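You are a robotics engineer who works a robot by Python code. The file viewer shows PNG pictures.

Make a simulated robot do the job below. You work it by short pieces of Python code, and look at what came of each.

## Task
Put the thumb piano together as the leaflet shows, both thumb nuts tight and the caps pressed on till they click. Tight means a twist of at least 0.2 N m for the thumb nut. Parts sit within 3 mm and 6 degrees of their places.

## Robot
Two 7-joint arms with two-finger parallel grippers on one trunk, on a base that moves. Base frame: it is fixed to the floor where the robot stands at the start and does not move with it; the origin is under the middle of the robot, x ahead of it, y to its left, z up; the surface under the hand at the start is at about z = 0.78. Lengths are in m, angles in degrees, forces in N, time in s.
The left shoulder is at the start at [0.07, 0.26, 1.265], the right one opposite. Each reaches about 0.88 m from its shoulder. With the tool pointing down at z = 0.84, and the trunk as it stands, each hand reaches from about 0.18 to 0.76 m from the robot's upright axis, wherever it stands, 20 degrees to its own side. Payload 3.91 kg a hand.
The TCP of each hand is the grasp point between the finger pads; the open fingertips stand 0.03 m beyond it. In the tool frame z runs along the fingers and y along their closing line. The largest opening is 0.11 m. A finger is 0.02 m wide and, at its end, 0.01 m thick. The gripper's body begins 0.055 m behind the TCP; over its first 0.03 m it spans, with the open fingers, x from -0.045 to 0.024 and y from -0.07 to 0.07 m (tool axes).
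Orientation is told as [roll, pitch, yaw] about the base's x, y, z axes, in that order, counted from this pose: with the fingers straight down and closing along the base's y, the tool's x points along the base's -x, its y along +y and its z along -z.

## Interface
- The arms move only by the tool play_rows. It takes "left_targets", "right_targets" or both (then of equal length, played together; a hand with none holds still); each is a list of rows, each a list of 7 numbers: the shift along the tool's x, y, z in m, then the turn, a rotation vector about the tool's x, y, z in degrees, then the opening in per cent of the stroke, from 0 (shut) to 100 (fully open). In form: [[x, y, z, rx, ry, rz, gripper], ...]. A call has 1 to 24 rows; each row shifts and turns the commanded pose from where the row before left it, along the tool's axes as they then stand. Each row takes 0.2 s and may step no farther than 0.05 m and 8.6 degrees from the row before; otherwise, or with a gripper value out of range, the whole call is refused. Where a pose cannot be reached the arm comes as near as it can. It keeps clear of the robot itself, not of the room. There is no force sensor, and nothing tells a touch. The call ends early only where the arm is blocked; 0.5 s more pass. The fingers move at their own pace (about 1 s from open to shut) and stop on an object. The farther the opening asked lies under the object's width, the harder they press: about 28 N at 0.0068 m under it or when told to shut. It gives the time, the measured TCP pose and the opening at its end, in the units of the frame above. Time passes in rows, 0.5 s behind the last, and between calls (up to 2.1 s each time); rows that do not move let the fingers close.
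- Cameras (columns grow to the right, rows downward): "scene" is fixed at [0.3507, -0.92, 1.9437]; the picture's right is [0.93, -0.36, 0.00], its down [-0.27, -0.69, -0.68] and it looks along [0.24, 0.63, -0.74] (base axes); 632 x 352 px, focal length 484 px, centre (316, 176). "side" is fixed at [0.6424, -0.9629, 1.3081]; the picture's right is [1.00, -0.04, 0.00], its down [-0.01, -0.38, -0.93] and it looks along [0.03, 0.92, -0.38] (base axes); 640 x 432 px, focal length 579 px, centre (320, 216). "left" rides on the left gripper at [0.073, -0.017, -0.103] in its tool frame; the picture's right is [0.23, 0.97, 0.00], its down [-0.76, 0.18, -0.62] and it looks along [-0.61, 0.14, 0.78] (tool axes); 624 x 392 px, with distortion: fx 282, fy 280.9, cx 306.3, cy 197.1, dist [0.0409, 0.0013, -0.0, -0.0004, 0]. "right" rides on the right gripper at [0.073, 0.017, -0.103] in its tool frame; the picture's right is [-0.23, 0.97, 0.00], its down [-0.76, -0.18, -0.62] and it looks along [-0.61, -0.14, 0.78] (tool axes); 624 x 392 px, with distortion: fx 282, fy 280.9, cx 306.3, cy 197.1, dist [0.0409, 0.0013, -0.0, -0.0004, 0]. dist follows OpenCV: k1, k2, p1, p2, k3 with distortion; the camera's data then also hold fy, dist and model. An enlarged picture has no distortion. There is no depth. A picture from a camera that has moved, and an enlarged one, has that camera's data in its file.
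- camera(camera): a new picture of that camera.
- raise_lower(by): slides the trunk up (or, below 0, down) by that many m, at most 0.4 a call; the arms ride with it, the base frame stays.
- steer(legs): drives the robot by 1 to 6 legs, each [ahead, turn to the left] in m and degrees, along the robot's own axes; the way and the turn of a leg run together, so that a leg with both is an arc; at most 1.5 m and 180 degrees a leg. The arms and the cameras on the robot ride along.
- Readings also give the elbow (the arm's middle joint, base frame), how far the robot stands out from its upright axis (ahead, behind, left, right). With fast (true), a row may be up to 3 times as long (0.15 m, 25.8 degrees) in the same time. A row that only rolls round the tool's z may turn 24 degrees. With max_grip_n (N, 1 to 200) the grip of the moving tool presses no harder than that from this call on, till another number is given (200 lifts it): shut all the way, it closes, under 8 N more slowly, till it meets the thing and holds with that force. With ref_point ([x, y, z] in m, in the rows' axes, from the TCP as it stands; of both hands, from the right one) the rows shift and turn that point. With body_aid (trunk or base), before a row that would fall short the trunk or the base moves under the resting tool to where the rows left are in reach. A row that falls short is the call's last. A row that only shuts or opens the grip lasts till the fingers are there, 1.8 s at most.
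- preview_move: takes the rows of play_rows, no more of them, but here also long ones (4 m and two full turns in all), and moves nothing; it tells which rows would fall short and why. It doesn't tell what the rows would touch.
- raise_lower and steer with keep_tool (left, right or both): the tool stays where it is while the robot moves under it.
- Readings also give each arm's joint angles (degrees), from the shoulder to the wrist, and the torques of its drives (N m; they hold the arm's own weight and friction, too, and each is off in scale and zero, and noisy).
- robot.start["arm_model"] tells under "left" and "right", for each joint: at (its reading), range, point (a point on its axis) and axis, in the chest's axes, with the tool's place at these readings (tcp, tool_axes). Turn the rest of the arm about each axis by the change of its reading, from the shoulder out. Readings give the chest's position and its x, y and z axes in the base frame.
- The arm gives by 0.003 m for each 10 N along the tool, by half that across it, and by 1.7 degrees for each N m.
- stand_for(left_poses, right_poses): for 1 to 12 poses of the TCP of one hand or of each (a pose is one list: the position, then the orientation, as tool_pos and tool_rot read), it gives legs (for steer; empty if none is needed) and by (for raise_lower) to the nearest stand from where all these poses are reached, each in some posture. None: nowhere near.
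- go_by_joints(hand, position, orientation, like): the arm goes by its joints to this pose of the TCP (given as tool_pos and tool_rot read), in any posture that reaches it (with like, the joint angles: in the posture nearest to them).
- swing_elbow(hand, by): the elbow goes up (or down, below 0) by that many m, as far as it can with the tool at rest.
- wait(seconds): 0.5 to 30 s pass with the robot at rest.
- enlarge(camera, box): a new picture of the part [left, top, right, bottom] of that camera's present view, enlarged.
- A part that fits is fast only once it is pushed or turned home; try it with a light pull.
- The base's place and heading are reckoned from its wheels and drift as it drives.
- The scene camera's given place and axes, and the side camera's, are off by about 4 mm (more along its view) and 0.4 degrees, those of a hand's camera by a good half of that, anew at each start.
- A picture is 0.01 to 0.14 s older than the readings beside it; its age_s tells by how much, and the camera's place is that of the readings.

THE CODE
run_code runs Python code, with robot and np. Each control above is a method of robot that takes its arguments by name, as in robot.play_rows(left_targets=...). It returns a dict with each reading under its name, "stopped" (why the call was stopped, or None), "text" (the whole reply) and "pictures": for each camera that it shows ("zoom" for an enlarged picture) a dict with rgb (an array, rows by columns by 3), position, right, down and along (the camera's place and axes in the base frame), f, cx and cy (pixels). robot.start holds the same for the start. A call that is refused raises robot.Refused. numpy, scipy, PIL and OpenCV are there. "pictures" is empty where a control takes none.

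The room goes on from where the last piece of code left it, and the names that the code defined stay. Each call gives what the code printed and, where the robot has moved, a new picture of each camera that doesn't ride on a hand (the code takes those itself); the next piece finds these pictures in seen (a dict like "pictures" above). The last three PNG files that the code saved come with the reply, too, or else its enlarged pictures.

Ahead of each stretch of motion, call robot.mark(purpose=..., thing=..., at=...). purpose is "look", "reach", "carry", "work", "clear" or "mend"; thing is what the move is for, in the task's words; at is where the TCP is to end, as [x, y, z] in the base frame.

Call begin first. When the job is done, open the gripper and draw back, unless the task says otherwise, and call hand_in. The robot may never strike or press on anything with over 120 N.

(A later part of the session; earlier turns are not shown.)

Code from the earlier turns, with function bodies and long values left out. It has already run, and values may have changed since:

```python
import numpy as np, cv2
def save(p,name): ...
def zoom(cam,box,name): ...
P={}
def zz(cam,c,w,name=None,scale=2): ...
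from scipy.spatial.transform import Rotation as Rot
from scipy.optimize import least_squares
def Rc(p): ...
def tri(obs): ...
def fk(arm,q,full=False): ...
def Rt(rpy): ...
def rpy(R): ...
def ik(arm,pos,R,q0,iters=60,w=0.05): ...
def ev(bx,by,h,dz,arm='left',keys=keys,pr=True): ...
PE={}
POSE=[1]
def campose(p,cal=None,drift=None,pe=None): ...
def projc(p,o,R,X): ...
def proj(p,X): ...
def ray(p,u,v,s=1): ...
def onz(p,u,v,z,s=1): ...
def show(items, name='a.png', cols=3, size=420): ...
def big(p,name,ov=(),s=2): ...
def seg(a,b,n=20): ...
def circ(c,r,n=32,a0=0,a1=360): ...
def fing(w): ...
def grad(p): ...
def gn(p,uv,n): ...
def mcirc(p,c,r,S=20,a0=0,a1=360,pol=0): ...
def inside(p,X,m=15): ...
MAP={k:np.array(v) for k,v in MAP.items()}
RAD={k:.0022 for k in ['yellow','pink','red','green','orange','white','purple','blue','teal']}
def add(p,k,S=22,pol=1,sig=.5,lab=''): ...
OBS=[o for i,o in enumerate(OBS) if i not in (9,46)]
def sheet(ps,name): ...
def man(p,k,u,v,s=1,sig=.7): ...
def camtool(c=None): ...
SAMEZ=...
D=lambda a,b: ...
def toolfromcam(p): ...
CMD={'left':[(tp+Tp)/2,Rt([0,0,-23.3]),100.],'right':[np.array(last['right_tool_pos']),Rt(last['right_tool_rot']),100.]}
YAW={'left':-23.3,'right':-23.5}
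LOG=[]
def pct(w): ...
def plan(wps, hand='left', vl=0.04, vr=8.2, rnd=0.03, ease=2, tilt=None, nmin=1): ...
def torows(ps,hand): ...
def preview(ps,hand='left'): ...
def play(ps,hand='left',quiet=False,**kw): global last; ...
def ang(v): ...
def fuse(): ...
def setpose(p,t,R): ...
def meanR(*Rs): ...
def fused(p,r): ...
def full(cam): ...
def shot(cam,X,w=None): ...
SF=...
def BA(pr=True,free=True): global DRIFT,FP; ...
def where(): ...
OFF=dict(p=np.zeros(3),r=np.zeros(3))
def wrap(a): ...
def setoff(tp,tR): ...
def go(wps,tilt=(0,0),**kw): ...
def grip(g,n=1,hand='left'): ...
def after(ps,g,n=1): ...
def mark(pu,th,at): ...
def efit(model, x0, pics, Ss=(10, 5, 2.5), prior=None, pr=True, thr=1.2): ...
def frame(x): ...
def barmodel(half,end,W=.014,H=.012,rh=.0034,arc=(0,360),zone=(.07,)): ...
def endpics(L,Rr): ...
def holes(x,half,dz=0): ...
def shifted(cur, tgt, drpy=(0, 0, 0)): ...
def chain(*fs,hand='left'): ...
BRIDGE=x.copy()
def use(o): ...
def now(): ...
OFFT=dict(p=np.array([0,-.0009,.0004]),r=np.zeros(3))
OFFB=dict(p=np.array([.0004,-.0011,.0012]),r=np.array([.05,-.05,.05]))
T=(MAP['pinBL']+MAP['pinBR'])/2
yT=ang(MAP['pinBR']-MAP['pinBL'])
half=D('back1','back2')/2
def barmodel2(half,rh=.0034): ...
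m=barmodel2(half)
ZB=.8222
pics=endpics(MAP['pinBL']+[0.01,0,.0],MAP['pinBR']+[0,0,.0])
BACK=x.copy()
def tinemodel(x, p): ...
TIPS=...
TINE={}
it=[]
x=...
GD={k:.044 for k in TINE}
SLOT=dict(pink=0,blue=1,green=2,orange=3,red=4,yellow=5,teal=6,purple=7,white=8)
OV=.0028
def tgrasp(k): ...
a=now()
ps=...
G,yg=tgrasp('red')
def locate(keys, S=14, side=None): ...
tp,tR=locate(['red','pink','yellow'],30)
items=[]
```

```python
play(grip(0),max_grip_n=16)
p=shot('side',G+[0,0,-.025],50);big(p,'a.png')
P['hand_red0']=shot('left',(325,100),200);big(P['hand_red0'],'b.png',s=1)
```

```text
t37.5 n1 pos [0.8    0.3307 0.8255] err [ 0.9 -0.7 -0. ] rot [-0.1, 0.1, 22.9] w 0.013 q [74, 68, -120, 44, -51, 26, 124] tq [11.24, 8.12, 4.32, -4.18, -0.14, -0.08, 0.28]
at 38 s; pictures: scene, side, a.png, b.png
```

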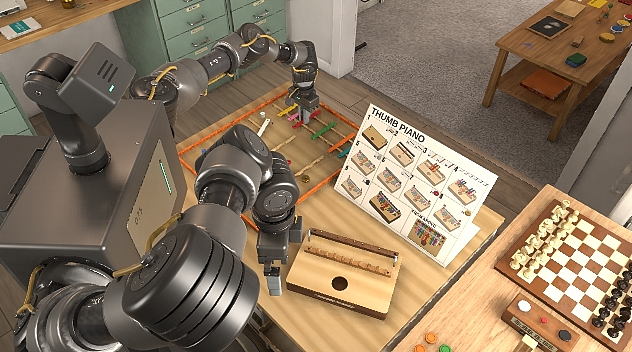

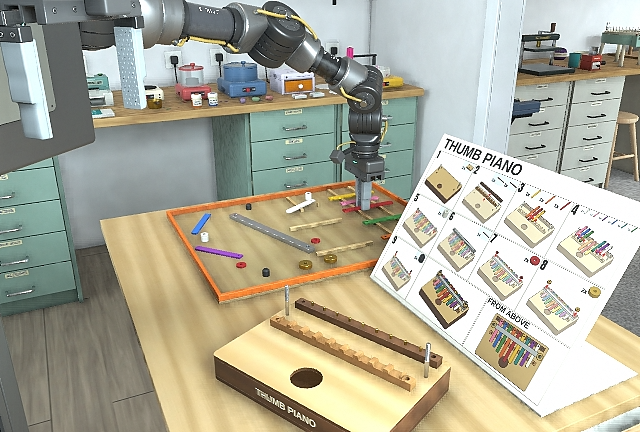

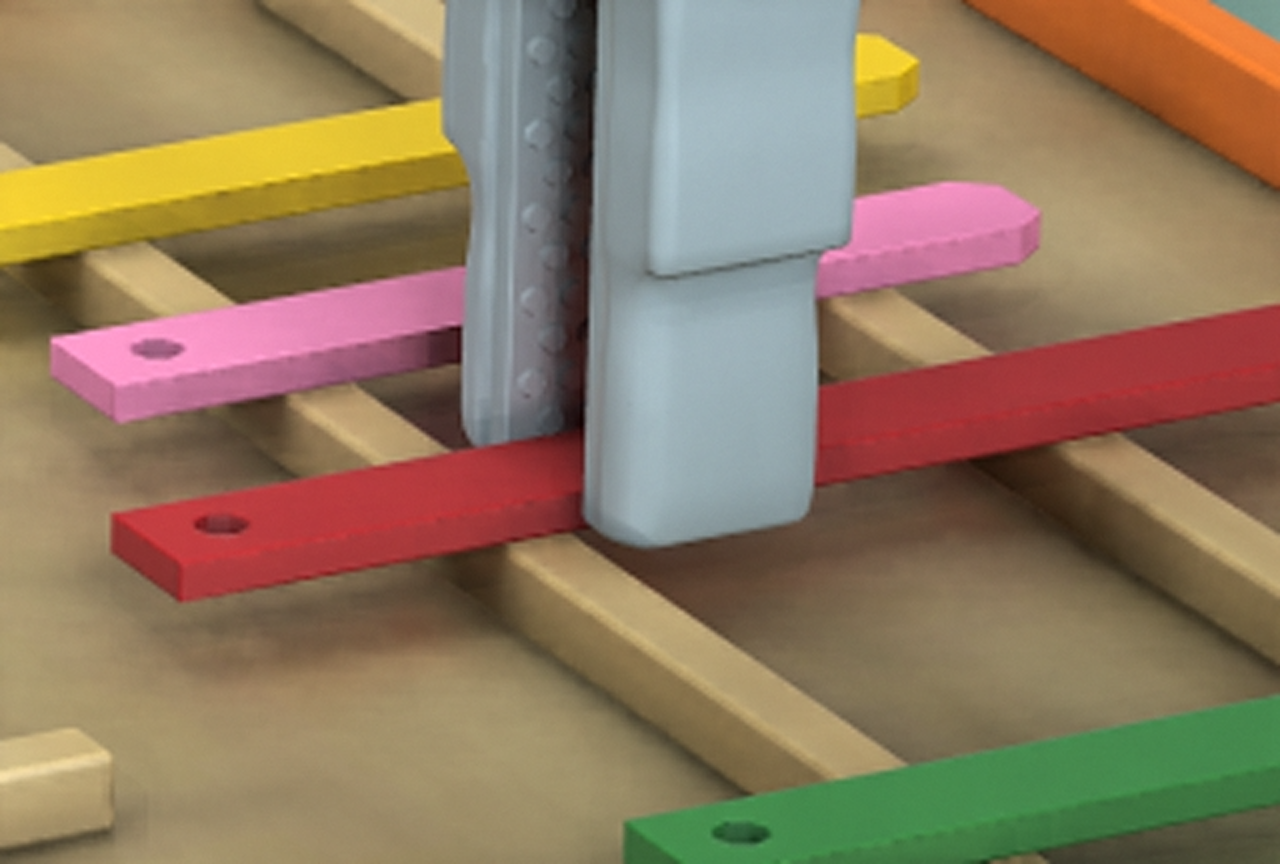

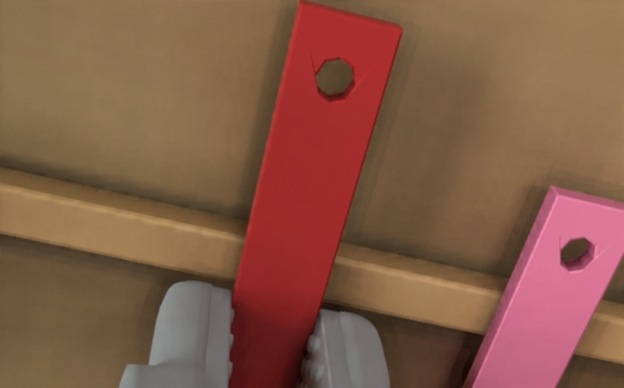

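```python
cB,RB=frame(BACK);RB=Rot.from_euler('z',BACK[3]).as_matrix();PITCH=.024;ZS=.8336
cF,_=frame(BRIDGE)
def pin(i): return np.array([*(cB+RB@[(i-4)*PITCH,0,0])[:2],ZS])
yP=np.degrees(BACK[3])-90+0.05
def tplace(k):
    d=np.radians(yP);return pin(SLOT[k])+GD[k]*np.array([np.cos(d),np.sin(d),0])+[0,0,.004-OV+.03]
def carry_tine(k,via=(.705,.06),f=.5):
    use(OFFB);a=now();y0=YAW['left'];T=tplace(k)
    w=[([a[0],a[1],a[2]+.03],y0,0)]+([([*via,.925],y0+(yP-y0)*f,0)] if via else [])+[([T[0],T[1],.93],yP+(y0-yP)*.06,0),(T+[0,0,.012],yP,0)]
    return go(w,rnd=.035,vl=.047,vr=8.5,ease=1),T
OFFB=dict(p=np.array([-.0003,-.0014,.0002]),r=np.zeros(3))
ps,T=carry_tine('red');preview(ps);print(T)
mark('carry','red tine',T);play(ps)
big(full('left'),'a.png',[np.array([pin(i)+[0,0,.007]]) for i in range(9)])
P['hand_red1']=shot('left',(325,100),200);big(P['hand_red1'],'b.png',[np.array([pin(i)+[0,0,.007]]) for i in range(9)])
big(shot('side',pin(4)+[-.02,-.02,0.005]),'c.png',[np.array([pin(i)+[0,0,.007]]) for i in range(9)])
```

```text
20 rows; every row is in reach
[ 0.7054 -0.2742  0.8648]
t42.0 n20 pos [ 0.7065 -0.2729  0.8767] err [ 0.8 -0.1  0.1] rot [0.3, -0.2, -131.3] w 0.013 q [89, 20, -116, 91, -63, -2, 53] tq [21.22, 1.57, 8.33, -1.07, 0.02, -0.15, 0.3]
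at 42 s; pictures: scene, side, a.png, b.png, c.png
```

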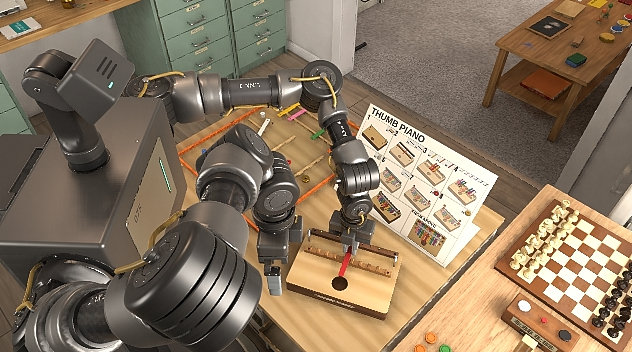

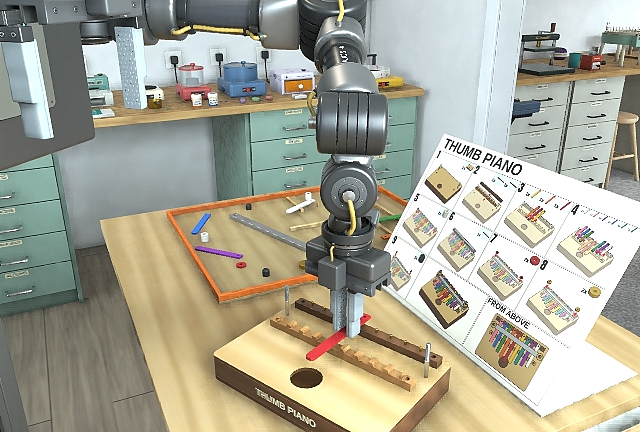

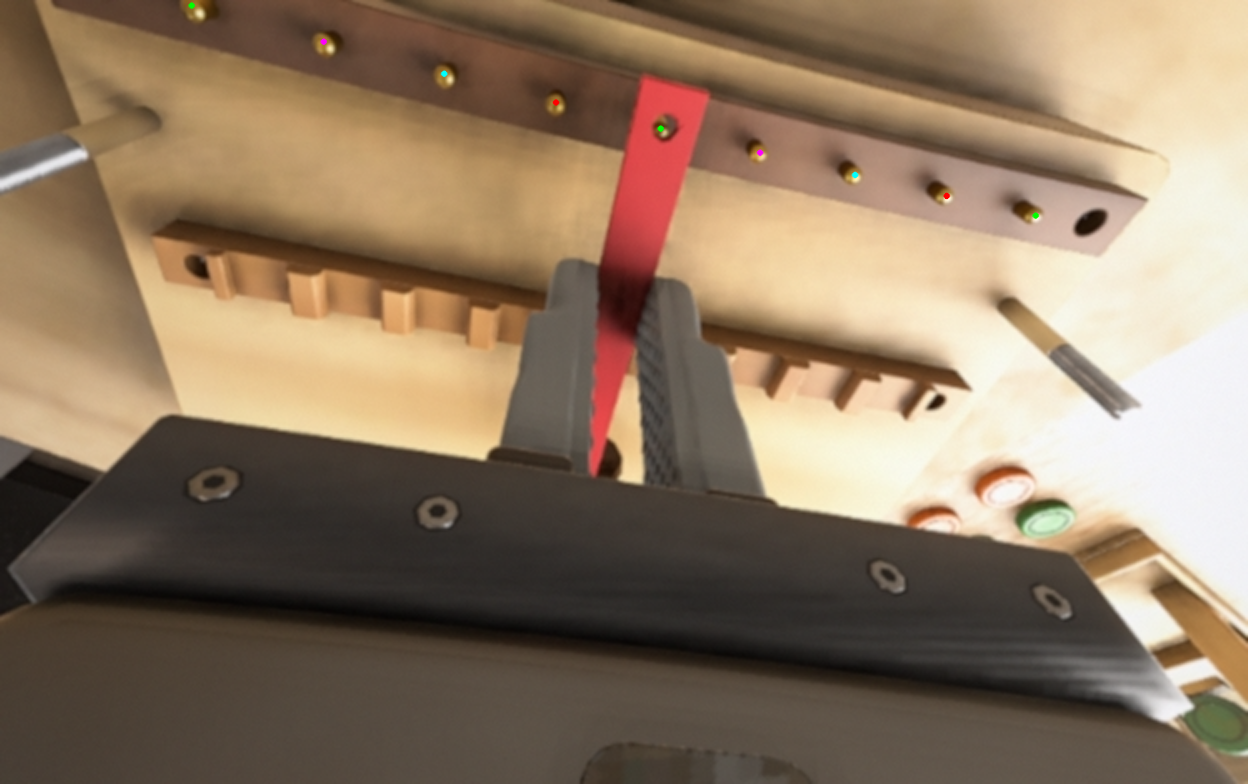

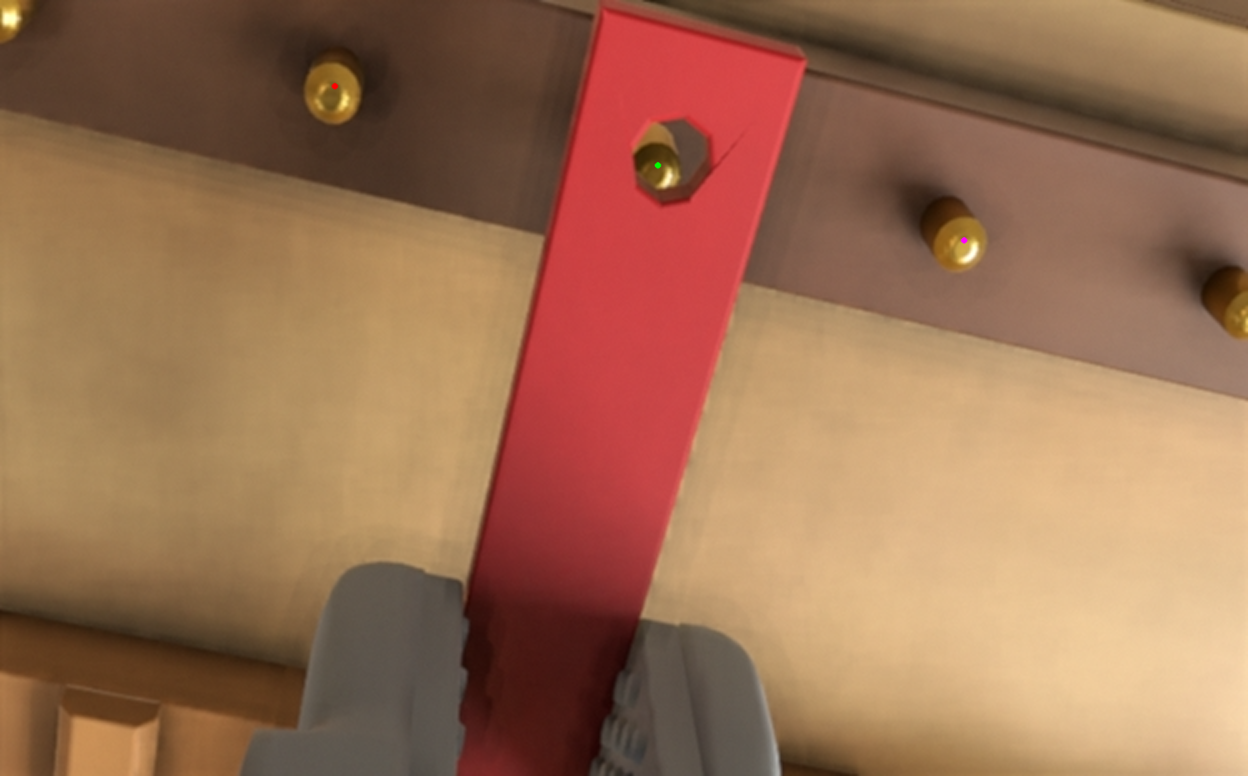

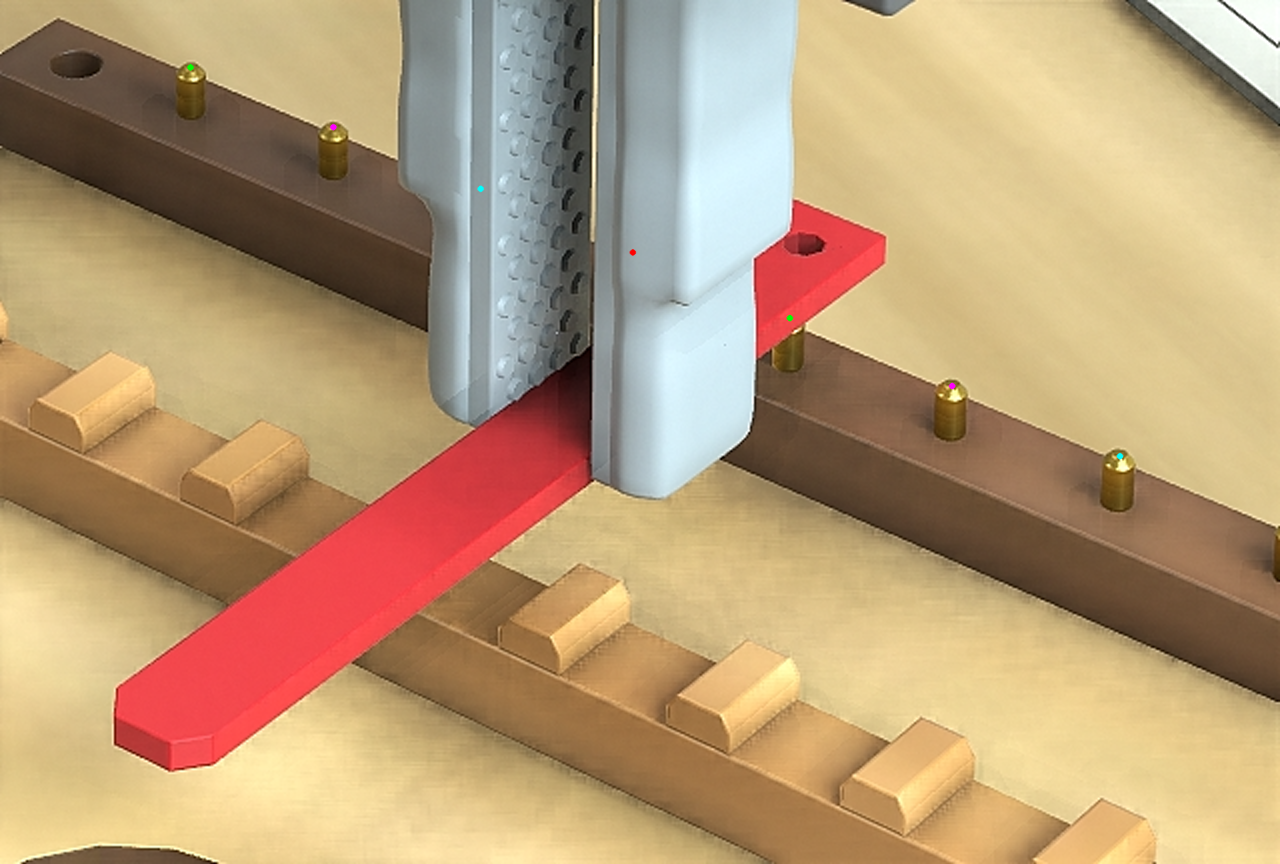

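```python
PITCH=.0239
for i in range(9): MAP[f'bp{i}']=pin(i)+[0,0,.0057];RAD[f'bp{i}']=.002
MAP['rbR']=cB+RB@[half,0,0];RAD['rbR']=.0034
SAMEZ.append([f'bp{i}' for i in range(9)])
items=[]
for i in (1,2,3,5,6,7,8): add(shot('left',MAP[f'bp{i}']),f'bp{i}',22,pol=-1,sig=1.)
add(shot('left',MAP['rbR']),'rbR',22,sig=1.)
for cam in('side','scene'): add(shot(cam,MAP['rbR']),'rbR',4)
p=shot('side',pin(4)+[-.02,-.02,0.005])
show(items,'a.png',8,150);items=[]
def pinmodel(x,p):
    # silhouette and foot of the visible brass pins; x: rail centre x,y,z, yaw, pitch of pins, radius
    o,_=campose(p);L=[]
    for i in p['pins']:
        c=np.array([x[0]+(i-4)*x[4]*np.cos(x[3]),x[1]+(i-4)*x[4]*np.sin(x[3]),x[2]]);a=ang(o-c);n=np.array([-np.sin(np.radians(a)),np.cos(np.radians(a)),0])*x[5]
        L+=[seg(c+n+[0,0,.0008],c+n+[0,0,.005],6),seg(c-n+[0,0,.0008],c-n+[0,0,.005],6),circ(c,x[5],8,a-60,a+60)]
    return L
p1=shot('side',pin(1));p1['pins']=[0,1];p2=shot('side',pin(6));p2['pins']=[5,6,7,8];p3=shot('scene',pin(4));p3['pins']=[0,1,6,7,8]
x=efit(pinmodel,[cB[0],cB[1],ZS,BACK[3],PITCH,.002],[p1,p2,p3],(3,2,1.5),prior=[.001,.001,.0003,.003,.0003,.0002]);print(x*1000,np.degrees(x[3]))
show([(q,pin(j),h,[np.vstack(pinmodel(x,q))],'') for q,j,h in((p1,.5,80),(p2,6.5,170),(p3,4,250))],'b.png',3,420)
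```

```text
efit n 218 med 0.23 in1px 0.92
[ 734.2937 -241.0548  833.8465 -718.558    23.9564    1.8781] -41.1703385362967
at 42 s; pictures: a.png, b.png
```

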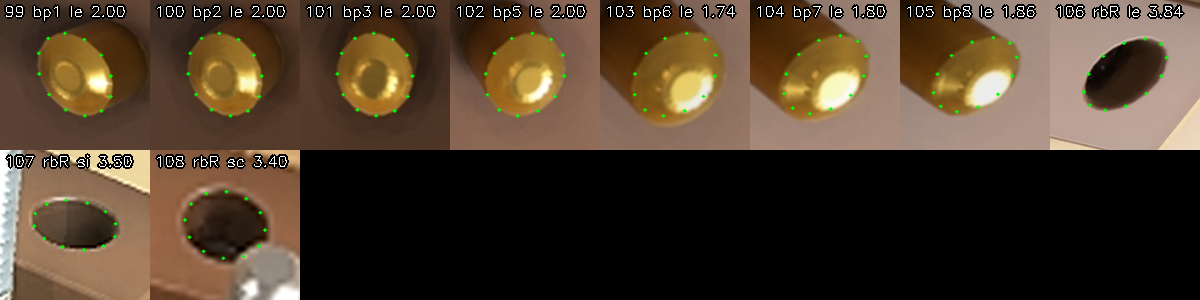

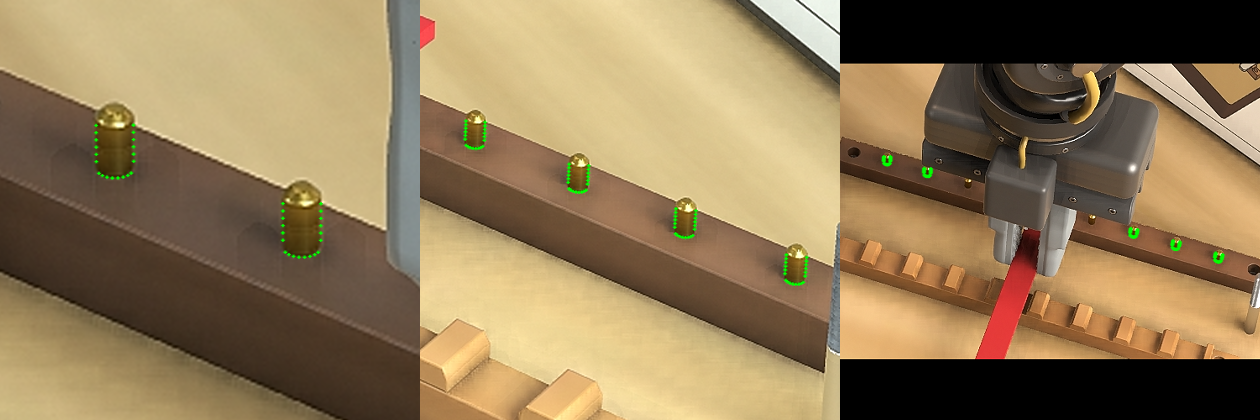

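```python
OBS=OBS[:99];PITCH=.02396;cB=np.array([.7343,-.24105,ZS]);RB=Rot.from_euler('z',-41.18,degrees=True).as_matrix();yP=-131.14
for i in range(9): MAP[f'bp{i}']=pin(i)+[0,0,.0058]
MAP['rbR']=cB+RB@[half,0,0];MAP['rbL']=cB+RB@[-half,0,0];RAD['rbR']=RAD['rbL']=.0036
def invis(X,m=14):
    f=full('left');u=proj(f,X)[0];Y=(np.array(X)-campose(f)[0])@campose(f)[1]
    return Y[2]>0 and m<u[0]<624-m and 7<u[1]<200+0.1*(u[0]-85)-6
def locate(keys,S=14,pr=True):
    f=full('left');ob=[]
    for k in keys:
        if not invis(MAP[k]): continue
        p=shot('left',MAP[k]);u,kk,s,ring=mcirc(p,MAP[k],RAD[k],S,pol=-1 if k.startswith('bp') else 0);ob.append((p,k,u));items.append((p,u,max(14,1.8*np.abs(ring-u).max()),[ring[::4]],k))
    key=('left',POSE[0])
    def res(e): return np.concatenate([(projc(p,*campose(p,pe={key:e}),MAP[k])[0]-u)/1. for p,k,u in ob]+[e/np.array([.0006]*3+[.0013]*3)])
    s=least_squares(res,np.zeros(6),x_scale=1e-3,loss='soft_l1',f_scale=1.5);PE[key]=s.x
    if pr: print('loc',[k for _,k,_ in ob],(s.x[:3]*1000).round(2),np.degrees(s.x[3:]).round(2),'maxres',np.abs(s.fun[:-6]).max().round(1) if ob else None)
    return where()
PLACED=[]
def heldtine(k,tp,tR):
    g=GD[k];L_=TINE[k][5]
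    def m(x,p):
        c,R=frame(x);W=.014;b=.008
        if p['cam']=='left': L=[seg([-b*.8,W/2,0],[g-.018,W/2,0],30),seg([-b*.8,-W/2,0],[g-.018,-W/2,0],30),seg([-b,-W*.4,0],[-b,W*.4,0],12),circ([0,0,0],.00262,32)]
        else: L=[seg([g+.022,W/2,0],[L_-.005,W/2,0],25),seg([g+.022,-W/2,0],[L_-.005,-W/2,0],25),seg([L_,-W*.2,0],[L_,W*.2,0],8)]+([seg([g+.022,W/2,-.004],[L_-.005,W/2,-.004],25),seg([L_,-W*.2,-.004],[L_,W*.2,-.004],8)] if p['cam']=='side' else [])
        return [l@R.T+c for l in L]
    h=tp+tR@[g,0,.03-OV];ps=[shot('left',(328,82),140),shot('side',tp+tR@[-.02,0,.03]),shot('scene',tp+tR@[-.02,0,.03])]
    u,_,_,_=mcirc(ps[0],h,.00262,25);h=onz(ps[0],*u,h[2])
    x=efit(m,[*h,np.radians(rpy(tR)[2]),np.radians(rpy(tR)[1])],ps,(6,3,2),prior=[.003,.003,.001,.02,.02],pr=False)
    hh=tR.T@(x[:3]-tp);e=RB.T@(x[:3]-pin(SLOT[k]))
    print('hole in tool',(hh*1000).round(2),'vs pin (u,v,z)',(e*1000).round(2),'yaw err',round(np.degrees(x[3])-yP,2),'pitch',np.degrees(x[4]).round(2))
    show([(ps[0],None,0,[np.vstack(m(x,ps[0]))[::2],pin(SLOT[k])+[0,0,.007]],k),(ps[1],None,0,[np.vstack(m(x,ps[1]))[::2]],'')],'b.png',2,560)
    return x,hh
def freepins(k): return [f'bp{i}' for i in range(9) if i!=SLOT[k] and i not in [SLOT[j] for j in PLACED]]+['rbR','rbL']
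items=[];tp,tR=locate(freepins('red'),20);x,hh=heldtine('red',tp,tR)
```

```text
loc ['bp1', 'bp2', 'bp3', 'bp5', 'bp6', 'bp7', 'bp8', 'rbR'] [ 0.3  0.3 -1.1] [-0.02 -0.03 -0.14] maxres 1.0
tool [ 0.7067 -0.2718  0.8767] [   0.33   -0.19 -131.44] minus cmd [1.07 1.01 0.06]
hole in tool [44.48 -0.23 26.77] vs pin (u,v,z) [-0.4   3.12 16.14] yaw err -0.13 pitch -0.24
at 42 s; pictures: b.png
```

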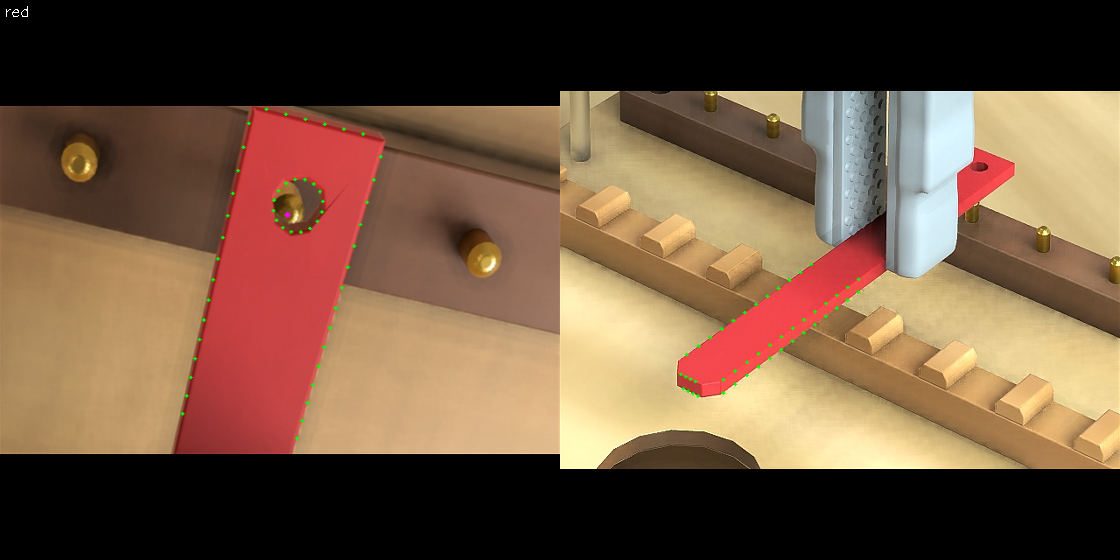

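```python
def tine_step(k,x,tR,h,vl=.004,gain=1.,rot=True):
    # bring the hole's top centre to h above the rail's top, over the pin
    e=rpy(tR);d=(-e[0]*.7,-np.degrees(x[4])*.7,(yP-np.degrees(x[3]))*.8) if rot else (0,0,0)
    tgt=pin(SLOT[k])+[0,0,h];tgt[:2]=x[:2]+(tgt[:2]-x[:2])*gain
    p1,y1,t1=shifted(x[:3],tgt,d)
    return plan([(p1,y1,0)],tilt=t1,vl=vl,ease=0)
play(tine_step('red',x,tR,.0125))
tp,tR=locate(freepins('red'),20);x,hh=heldtine('red',tp,tR)
```

```text
t42.8 n2 pos [ 0.705  -0.2764  0.8733] err [ 1.  -0.8  0.5] rot [-0.3, 0.1, -131.2] w 0.013 q [88, 18, -116, 90, -64, -1, 54] tq [20.59, 0.89, 7.83, -1.38, -0.07, -0.23, 0.25]
loc ['bp2', 'bp3', 'bp5', 'bp6', 'bp7', 'bp8', 'rbR'] [0.02 0.4  0.11] [ 0.01 -0.   -0.12] maxres 2.3
tool [ 0.7043 -0.2768  0.8735] [  -0.34    0.09 -131.33] minus cmd [ 0.31 -1.2   0.64]
hole in tool [44.47 -0.22 26.84] vs pin (u,v,z) [ 0.69 -2.12 13.09] yaw err -0.04 pitch 0.07
at 43 s; pictures: scene, side, b.png
```

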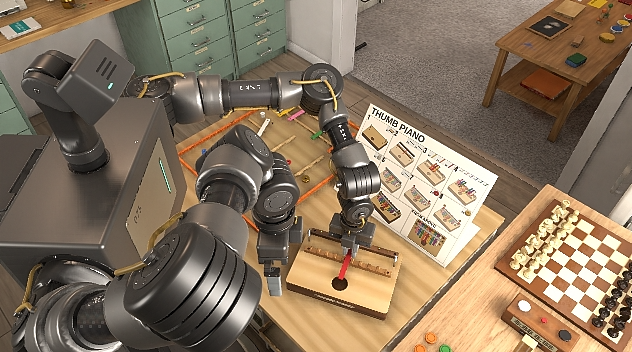

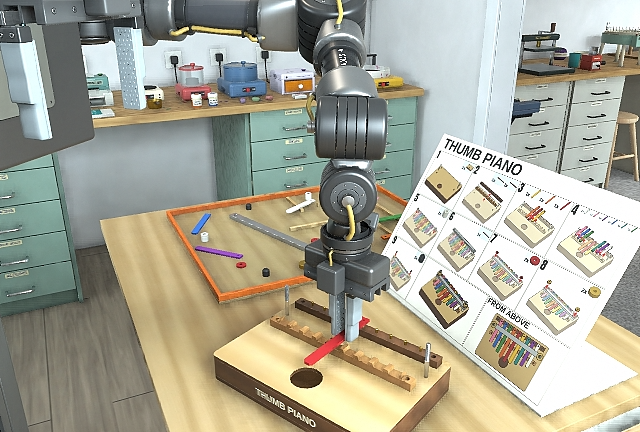

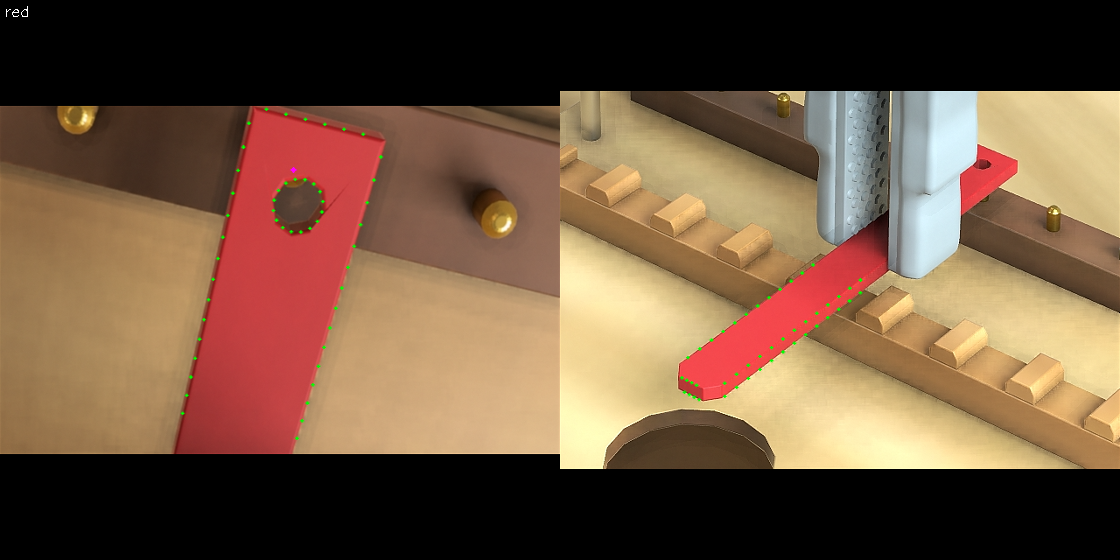

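```python
ps=tine_step('red',x,tR,.012,vl=.001,rot=False)
play(ps)
tp,tR=locate(freepins('red'),20);x,hh=heldtine('red',tp,tR)
for L in LOG:
    r=L['r'];print(L['pose'],((np.array(r['left_tool_pos'])-L['cmd'][0])*1000).round(1),wrap(np.array(r['left_tool_rot'])-rpy(L['cmd'][1])).round(2),r['left_joint angles'],r['chest position'][2])
```

```text
t43.7 n3 pos [ 0.7065 -0.2761  0.873 ] err [ 1.6 -2.6  1.3] rot [-0.3, 0.1, -131.3] w 0.013 q [88, 19, -116, 90, -63, -1, 53] tq [20.31, 1.63, 7.75, -1.39, 0.06, -0.15, 0.21]
loc ['bp1', 'bp2', 'bp3', 'bp5', 'bp6', 'bp7', 'bp8', 'rbR'] [ 0.18  1.07 -1.31] [0.03 0.03 0.04] maxres 2.0
tool [ 0.7064 -0.2747  0.8719] [  -0.31    0.12 -131.24] minus cmd [ 1.54 -1.14  0.14]
hole in tool [44.48 -0.22 26.79] vs pin (u,v,z) [ 0.84  0.88 11.58] yaw err 0.01 pitch 0.0
2 [ 1.7 -1.1  1.2] [-0.3   0.1   0.33] [90.1, 81.2, -119.7, 99.0, -60.9, -4.2, 63.3] 1.2645
3 [ 1.6 -1.   1.8] [-0.13  0.02  0.01] [83.1, 78.4, -121.3, 95.0, -52.0, -4.7, 61.6] 1.2644
4 [ 0.3 -1.3 -0.4] [ 0.17 -0.08  0.16] [85.6, 17.6, -111.8, 90.1, -67.1, -4.6, 144.6] 1.265
5 [-0.4 -1.5  2.2] [-0.06  0.05  0.07] [84.2, 17.6, -112.0, 88.4, -66.0, -4.7, 143.0] 1.2651
6 [-0.3 -1.4  1.8] [-0.06  0.05  0.07] [84.2, 17.6, -112.0, 88.4, -66.0, -4.7, 143.0] 1.265
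7 [-0.4 -1.1 -0.5] [-0.03 -0.08 -0.01] [87.9, 77.0, -119.7, 86.3, -57.9, 1.4, 56.1] 1.2674
8 [-0.  -0.4 -0.3] [-0.11  0.17  0.05] [82.3, 73.6, -120.3, 81.4, -52.6, 3.1, 55.7] 1.2674
9 [-1.3 -2.9 -0.8] [-0.05 -0.05  0.09] [86.7, 24.3, -113.3, 88.3, -65.2, -2.3, 136.5] 1.2638
10 [-0.2 -1.4  1.1] [-0.25  0.05  0.16] [85.6, 24.0, -113.5, 86.6, -64.5, -2.1, 135.1] 1.2637
11 [-0.2 -2.   0.4] [-0.15  0.15  0.26] [85.5, 24.0, -113.6, 86.4, -64.4, -2.1, 134.9] 1.2638
12 [-0.2 -1.  -0.7] [0.   0.1  0.07] [74.8, 69.6, -116.0, 45.5, -55.6, 22.7, 120.6] 1.2667
13 [ 1.1 -0.8  0.3] [-0.01  0.16  0.1 ] [74.0, 68.0, -120.6, 44.5, -50.7, 25.8, 123.8] 1.2652
14 [ 0.9 -0.7 -0. ] [-0.11  0.16  0.1 ] [73.9, 67.9, -120.5, 44.3, -50.8, 25.9, 123.7] 1.2653
15 [ 0.8 -0.1  0.1] [ 0.3  -0.2  -0.14] [88.8, 19.6, -116.2, 91.1, -63.1, -1.8, 53.4] 1.2703
16 [ 1.  -0.8  0.5] [-0.07 -0.07 -0.14] [88.4, 18.5, -116.3, 89.8, -63.5, -1.2, 53.6] 1.2707
17 [ 1.6 -2.6  1.3] [-0.07 -0.07 -0.24] [88.3, 18.7, -116.4, 89.5, -63.3, -1.3, 53.1] 1.2704
at 44 s; pictures: scene, side, b.png
```

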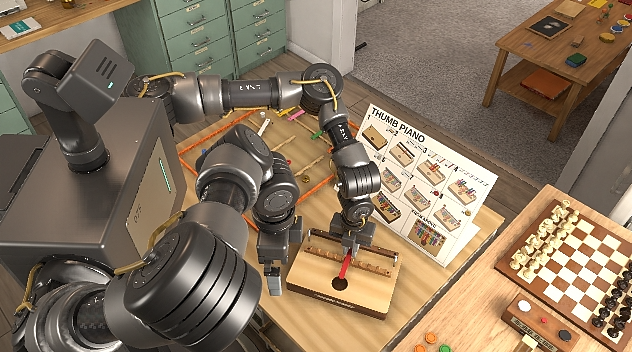

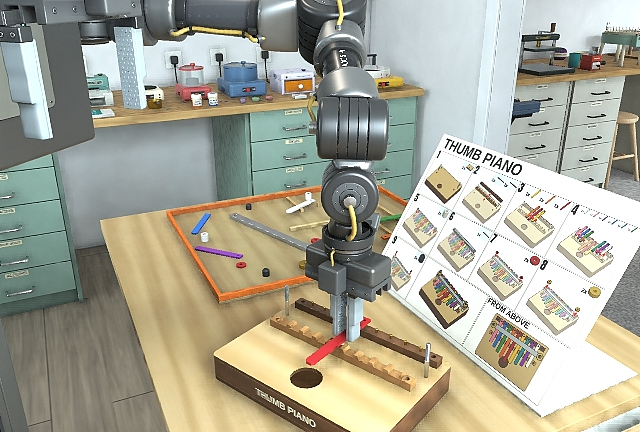

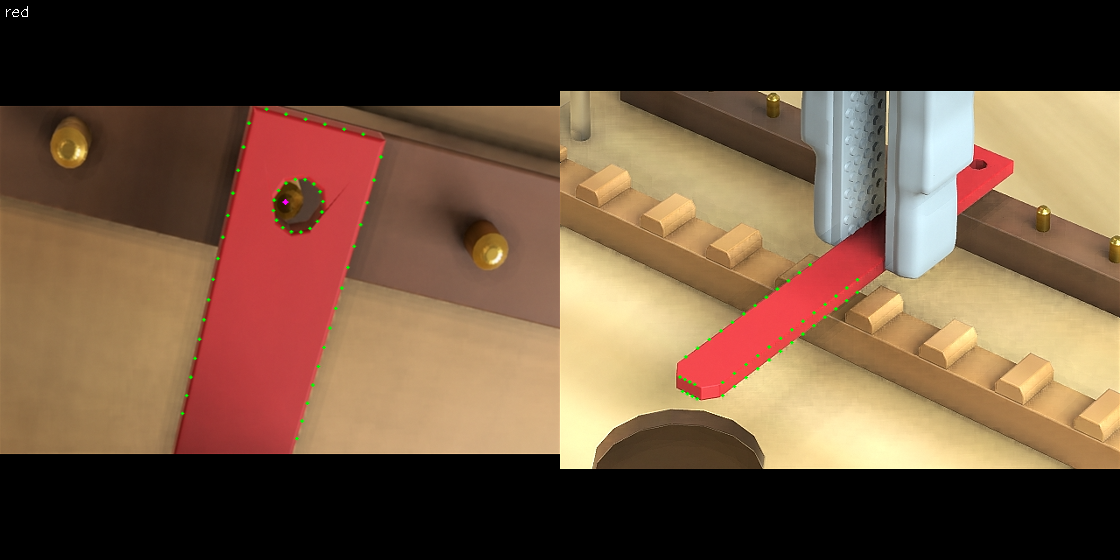

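```python
ps=tine_step('red',x,tR,.0042,vl=.002,gain=.6,rot=False)
play(ps)
tp,tR=locate(freepins('red'),20);x,hh=heldtine('red',tp,tR)
```

```text
t44.8 n4 pos [ 0.7053 -0.2744  0.8658] err [ 1.1 -0.8  1.4] rot [-0.3, 0.1, -131.3] w 0.013 q [88, 19, -117, 89, -63, -2, 53] tq [20.52, 1.33, 7.72, -1.61, -0.04, -0.32, 0.18]
loc ['bp1', 'bp2', 'bp3', 'bp5', 'bp6', 'bp7', 'bp8', 'rbR'] [0.04 0.27 0.08] [ 0.01  0.   -0.06] maxres 1.7
tool [ 0.7056 -0.2742  0.8655] [  -0.29    0.11 -131.29] minus cmd [ 1.46 -0.55  1.11]
hole in tool [44.42 -0.13 26.71] vs pin (u,v,z) [0.02 0.67 5.25] yaw err -0.04 pitch 0.32
at 45 s; pictures: scene, side, b.png
```

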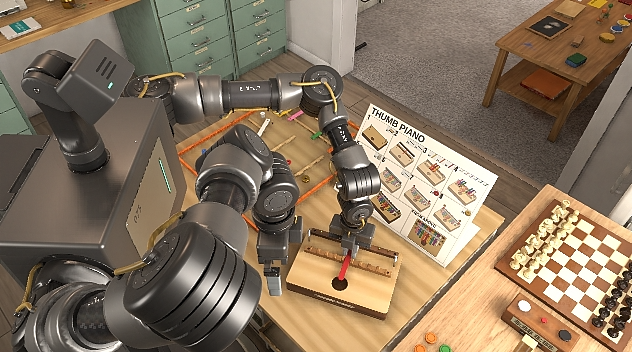

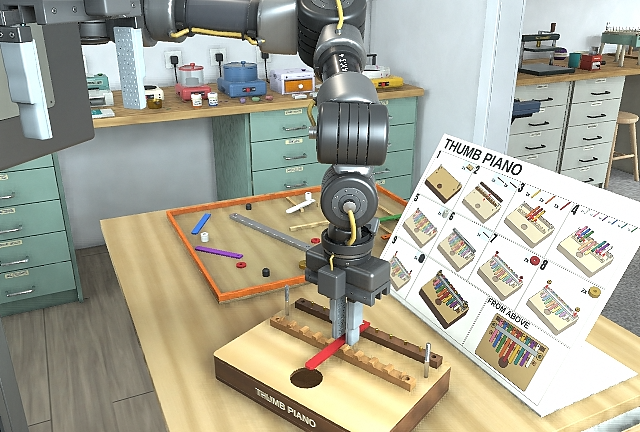

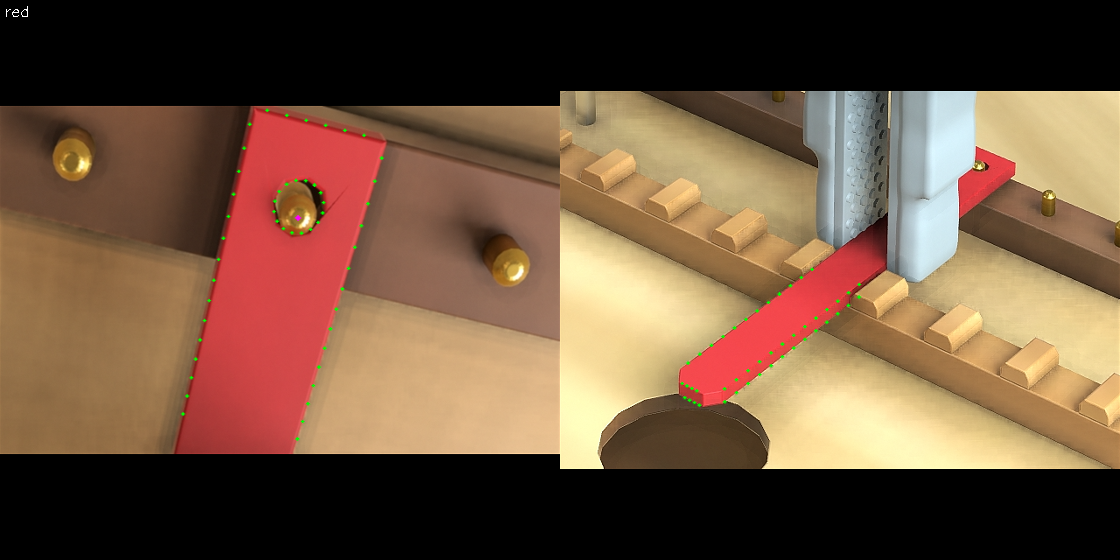

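```python
def tri(obs):
    A=np.zeros((3,3));b=np.zeros(3);rs=[]
    for p,u,v,s in obs:
        o,d=ray(p,u,v,s);M=np.eye(3)-np.outer(d,d);A+=M;b+=M@o;rs.append((o,M))
    X=np.linalg.solve(A,b);return X,[round(float(np.linalg.norm(M@(X-o)))*1000,1) for o,M in rs]
a,b=P['side0'],P['scene0']
TL,e1=tri([(a,444,134,1),(b,370.5,104,1)]);BL,e2=tri([(a,370.3,276,1),(b,334,189,1),(P['left1'],767,233,2)]);BR,e3=tri([(a,541,417,1),(b,444,267,1)]);print(TL,e1,BL,e2,BR,e3)
LEAF=np.array([BL+(TL-BL)*s+(BR-BL)*t for s in np.linspace(0,1,60) for t in np.linspace(0,1,80)])
from scipy.spatial import cKDTree
LT=cKDTree(LEAF)
BODY=np.array([[x,y,z] for x in(-.024,.024) for y in np.linspace(-.07,.07,7) for z in(-.055,-.08,-.105)]+[[-.047,y,z] for y in(-.02,.02) for z in(-.06,-.1)]+[[.073+x,-.017+y,-.103+z] for x in(-.01,.025) for y in(-.02,.02) for z in(-.03,.012)]+[[.045*np.cos(t),.045*np.sin(t),z] for t in np.arange(0,6.28,.5) for z in(-.13,-.16,-.19,-.22)]+[[x,y,.03] for x in(-.01,.01) for y in(-.03,.03)])
def clearance(ps,held=None):
    B=BODY if held is None else np.vstack([BODY,held]);prev=CMD['left'];d=[]
    for q,S,g,y in ps:
        for f in(.5,1): d.append(LT.query(B@S.T+prev[0]+(q-prev[0])*f)[0].min())
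        prev=(q,)
    print('leaflet clearance',round(min(d),3),'at row',int(np.argmin(d))//2,'of',len(ps));return min(d)
def reach_tine(k,via=((.715,.06),),wpre=.03):
    use(OFFT);G,yg=tgrasp(k);a=now();y0=YAW['left'];g=pct(wpre)
    w=[([a[0],a[1],a[2]+.02],y0,CMD['left'][2]),([a[0],a[1],.925],y0+(yg-y0)*.06,g)]+[([*v,.925],y0+(yg-y0)*(.6+.22*i),g) for i,v in enumerate(via)]+[(G+[0,0,.05],yg,g),(G+[0,0,.016],yg,g)]
    return go(w,rnd=.04,vl=.047,vr=8.5,ease=1),G
OFFT=dict(p=np.array([.0002,-.0009,0]),r=np.zeros(3));OFFB=dict(p=np.array([.0009,-.0007,.0005]),r=np.array([0,0,-.15]))
mark('clear','red tine',now()+[0,0,.05]);play(grip(pct(.02)),quiet=True);PLACED.append('red')
ps,G=reach_tine('orange',via=((.715,.06),(.80,.165)));preview(ps)
if clearance(ps)>.02:
    mark('reach','orange tine',G);play(ps)
    big(full('left'),'a.png',[MAP[k] for k in ['orange','green','teal']],s=1);big(shot('side',pin(4)+[-.03,-.03,0],130),'b.png',s=1)
```

```text
[0.9106 0.0602 1.0443] [0.0, 0.0] [0.7767 0.0001 0.7863] [1.0, 1.8, 0.9] [ 0.9551 -0.374   0.7755] [0.0, 0.0]
20 rows; every row is in reach
leaflet clearance 0.055 at row 18 of 20
t50.2 n20 pos [0.8688 0.1745 0.842 ] err [0.3 1.3 1. ] rot [-0.1, 0.0, 23.2] w 0.0302 q [78, 55, -113, 47, -60, 16, 134] tq [16.03, 4.96, 5.23, -3.22, -0.03, -0.05, 0.25]
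at 50 s; pictures: scene, side, a.png, b.png
```

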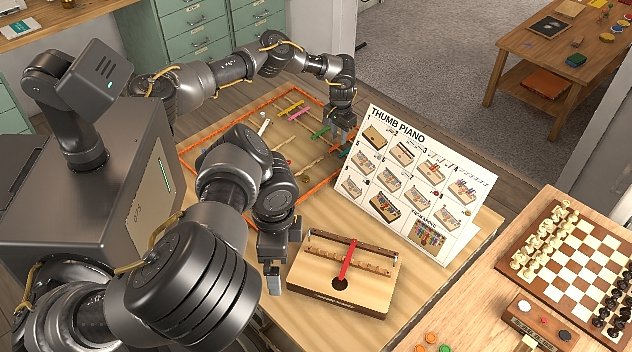

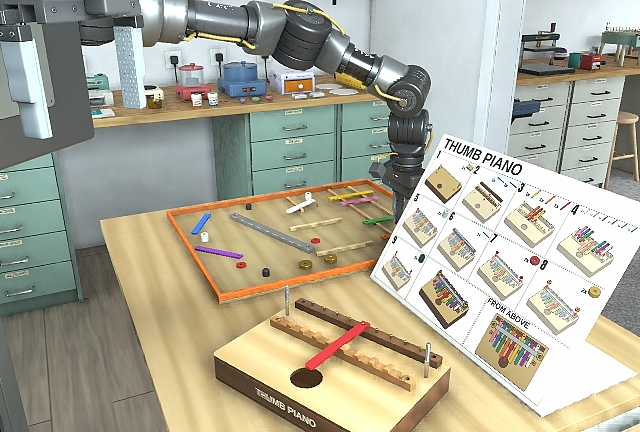

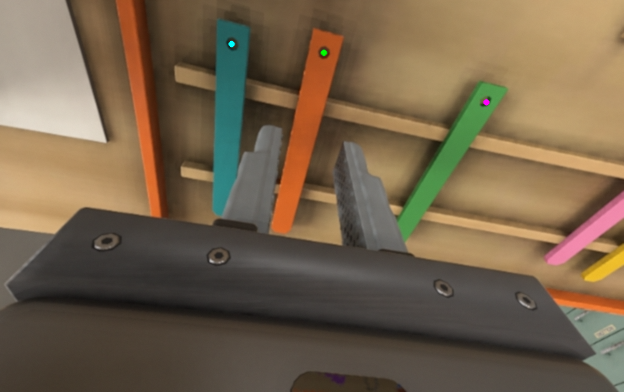

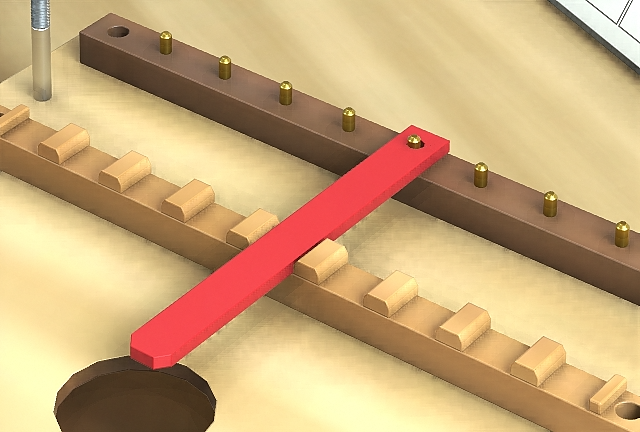

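```python
TRAY=set(TINE)|{'wa1','wa2','sp1','sp2','nutA','nutB','bar1','bar2'};TRAY-={'red'}
def blend(tp,tR,nom,f=.35):
    setoff(tp,tR);OFF['p']=f*OFF['p']+(1-f)*nom['p'];OFF['r']=f*OFF['r']+(1-f)*nom['r']
def pick_tine(k,keys,wpre=.03):
    global items
    items=[];tp,tR=locate(keys,25);blend(tp,tR,OFFT);G,yg=tgrasp(k)
    play(go([(G+[0,0,.007],yg,pct(wpre)),(G,yg,pct(wpre))],vl=.007,ease=1))
    tp,tR=locate(keys,25);e=tR.T@(G-tp)*1000;print('grasp miss (tool axes)',e.round(2));show(items,'a.png',8,120)
    if abs(e[2])<.75 and abs(e[1])<2:
        play(grip(0),max_grip_n=16);TRAY.discard(k);return True
    return False
ok=pick_tine('orange',['orange','green','teal'])
```

```text
loc ['orange', 'green', 'teal'] [-0.02 -0.17  0.95] [ 0.02  0.02 -0.05] maxres 0.8
tool [0.8678 0.1754 0.8425] [-0.11  0.02 23.08] minus cmd [-0.73  2.21  1.51]
t51.4 n4 pos [0.8698 0.1715 0.8241] err [ 0.9 -0.6 -0.4] rot [-0.2, 0.2, 22.9] w 0.0302 q [75, 53, -113, 44, -58, 18, 134] tq [16.56, 6.57, 5.19, -3.29, 0.05, -0.19, 0.23]
loc ['orange', 'green', 'teal'] [-0.43 -0.54 -0.06] [-0.    0.    0.01] maxres 0.2
tool [0.8688 0.172  0.8235] [-0.11  0.17 22.97] minus cmd [-0.12 -0.17 -0.96]
grasp miss (tool axes) [-0.13  0.33 -1.49]
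at 51 s; pictures: scene, side, a.png
```

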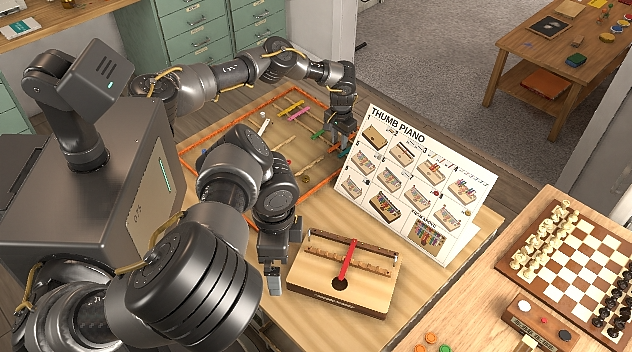

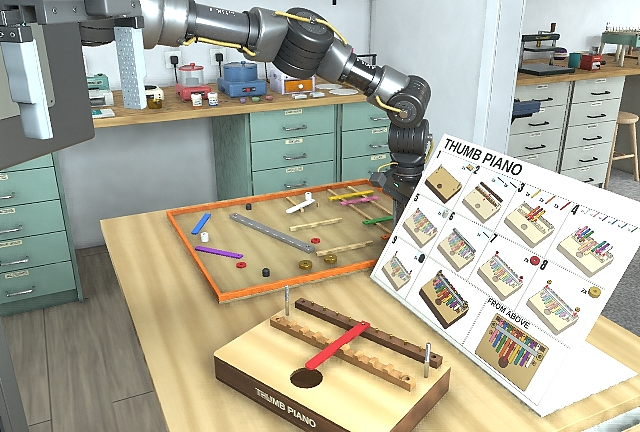

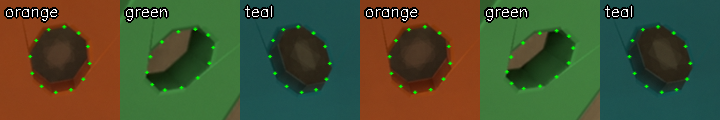

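```python
def close_fix(dz,n=16):
    p,R,g=CMD['left'];ps=[(p+[0,0,dz],R,0,YAW['left'])]*2 if dz else grip(0)
    play(ps,max_grip_n=n)
close_fix(.0011);TRAY.discard('orange')
tp,tR=locate(['green','teal'],25);G,yg=tgrasp('orange');print('overlap',(OV+G[2]-tp[2])*1000)
def carry_tine(k,via=((.715,.06),),fs=(.5,)):
    use(OFFB);a=now();y0=YAW['left'];T=tplace(k)
    w=[([a[0],a[1],a[2]+.04],y0,0)]+[([*v,.925],y0+(yP-y0)*f,0) for v,f in zip(via,fs)]+[([T[0],T[1],.93],yP+(y0-yP)*.02,0),(T+[0,0,.018],yP,0)]
    ps=chain(lambda:go(w,rnd=.035,vl=.047,vr=8.5,ease=1),lambda:go([(T+[0,0,.0105],yP,0)],vl=.003,ease=0))
    clearance(ps,np.array([[GD[k]-s,0,.03] for s in np.linspace(-.008,TINE[k][5],8)]));return ps,T
ps,T=carry_tine('orange',((.80,.16),(.715,.06)),(.2,.42));preview(ps)
```

```text
t52.2 n2 pos [0.8684 0.1715 0.8259] err [-0.5 -0.6  0.3] rot [-0.3, 0.2, 22.9] w 0.0148 q [75, 54, -113, 44, -58, 17, 134] tq [15.96, 5.89, 4.73, -3.99, -0.04, 0.01, 0.2]
loc ['green', 'teal'] [ 0.52 -0.16 -0.3 ] [-0.01 -0.01 -0.01] maxres 0.1
tool [0.869  0.1723 0.8253] [-0.21  0.14 22.94] minus cmd [ 0.1   0.14 -0.24]
overlap 2.466712448379038
leaflet clearance 0.034 at row 7 of 24
24 rows; every row is in reach
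at 52 s; pictures: scene, side, 290_zoom.png, 291_zoom.png
```

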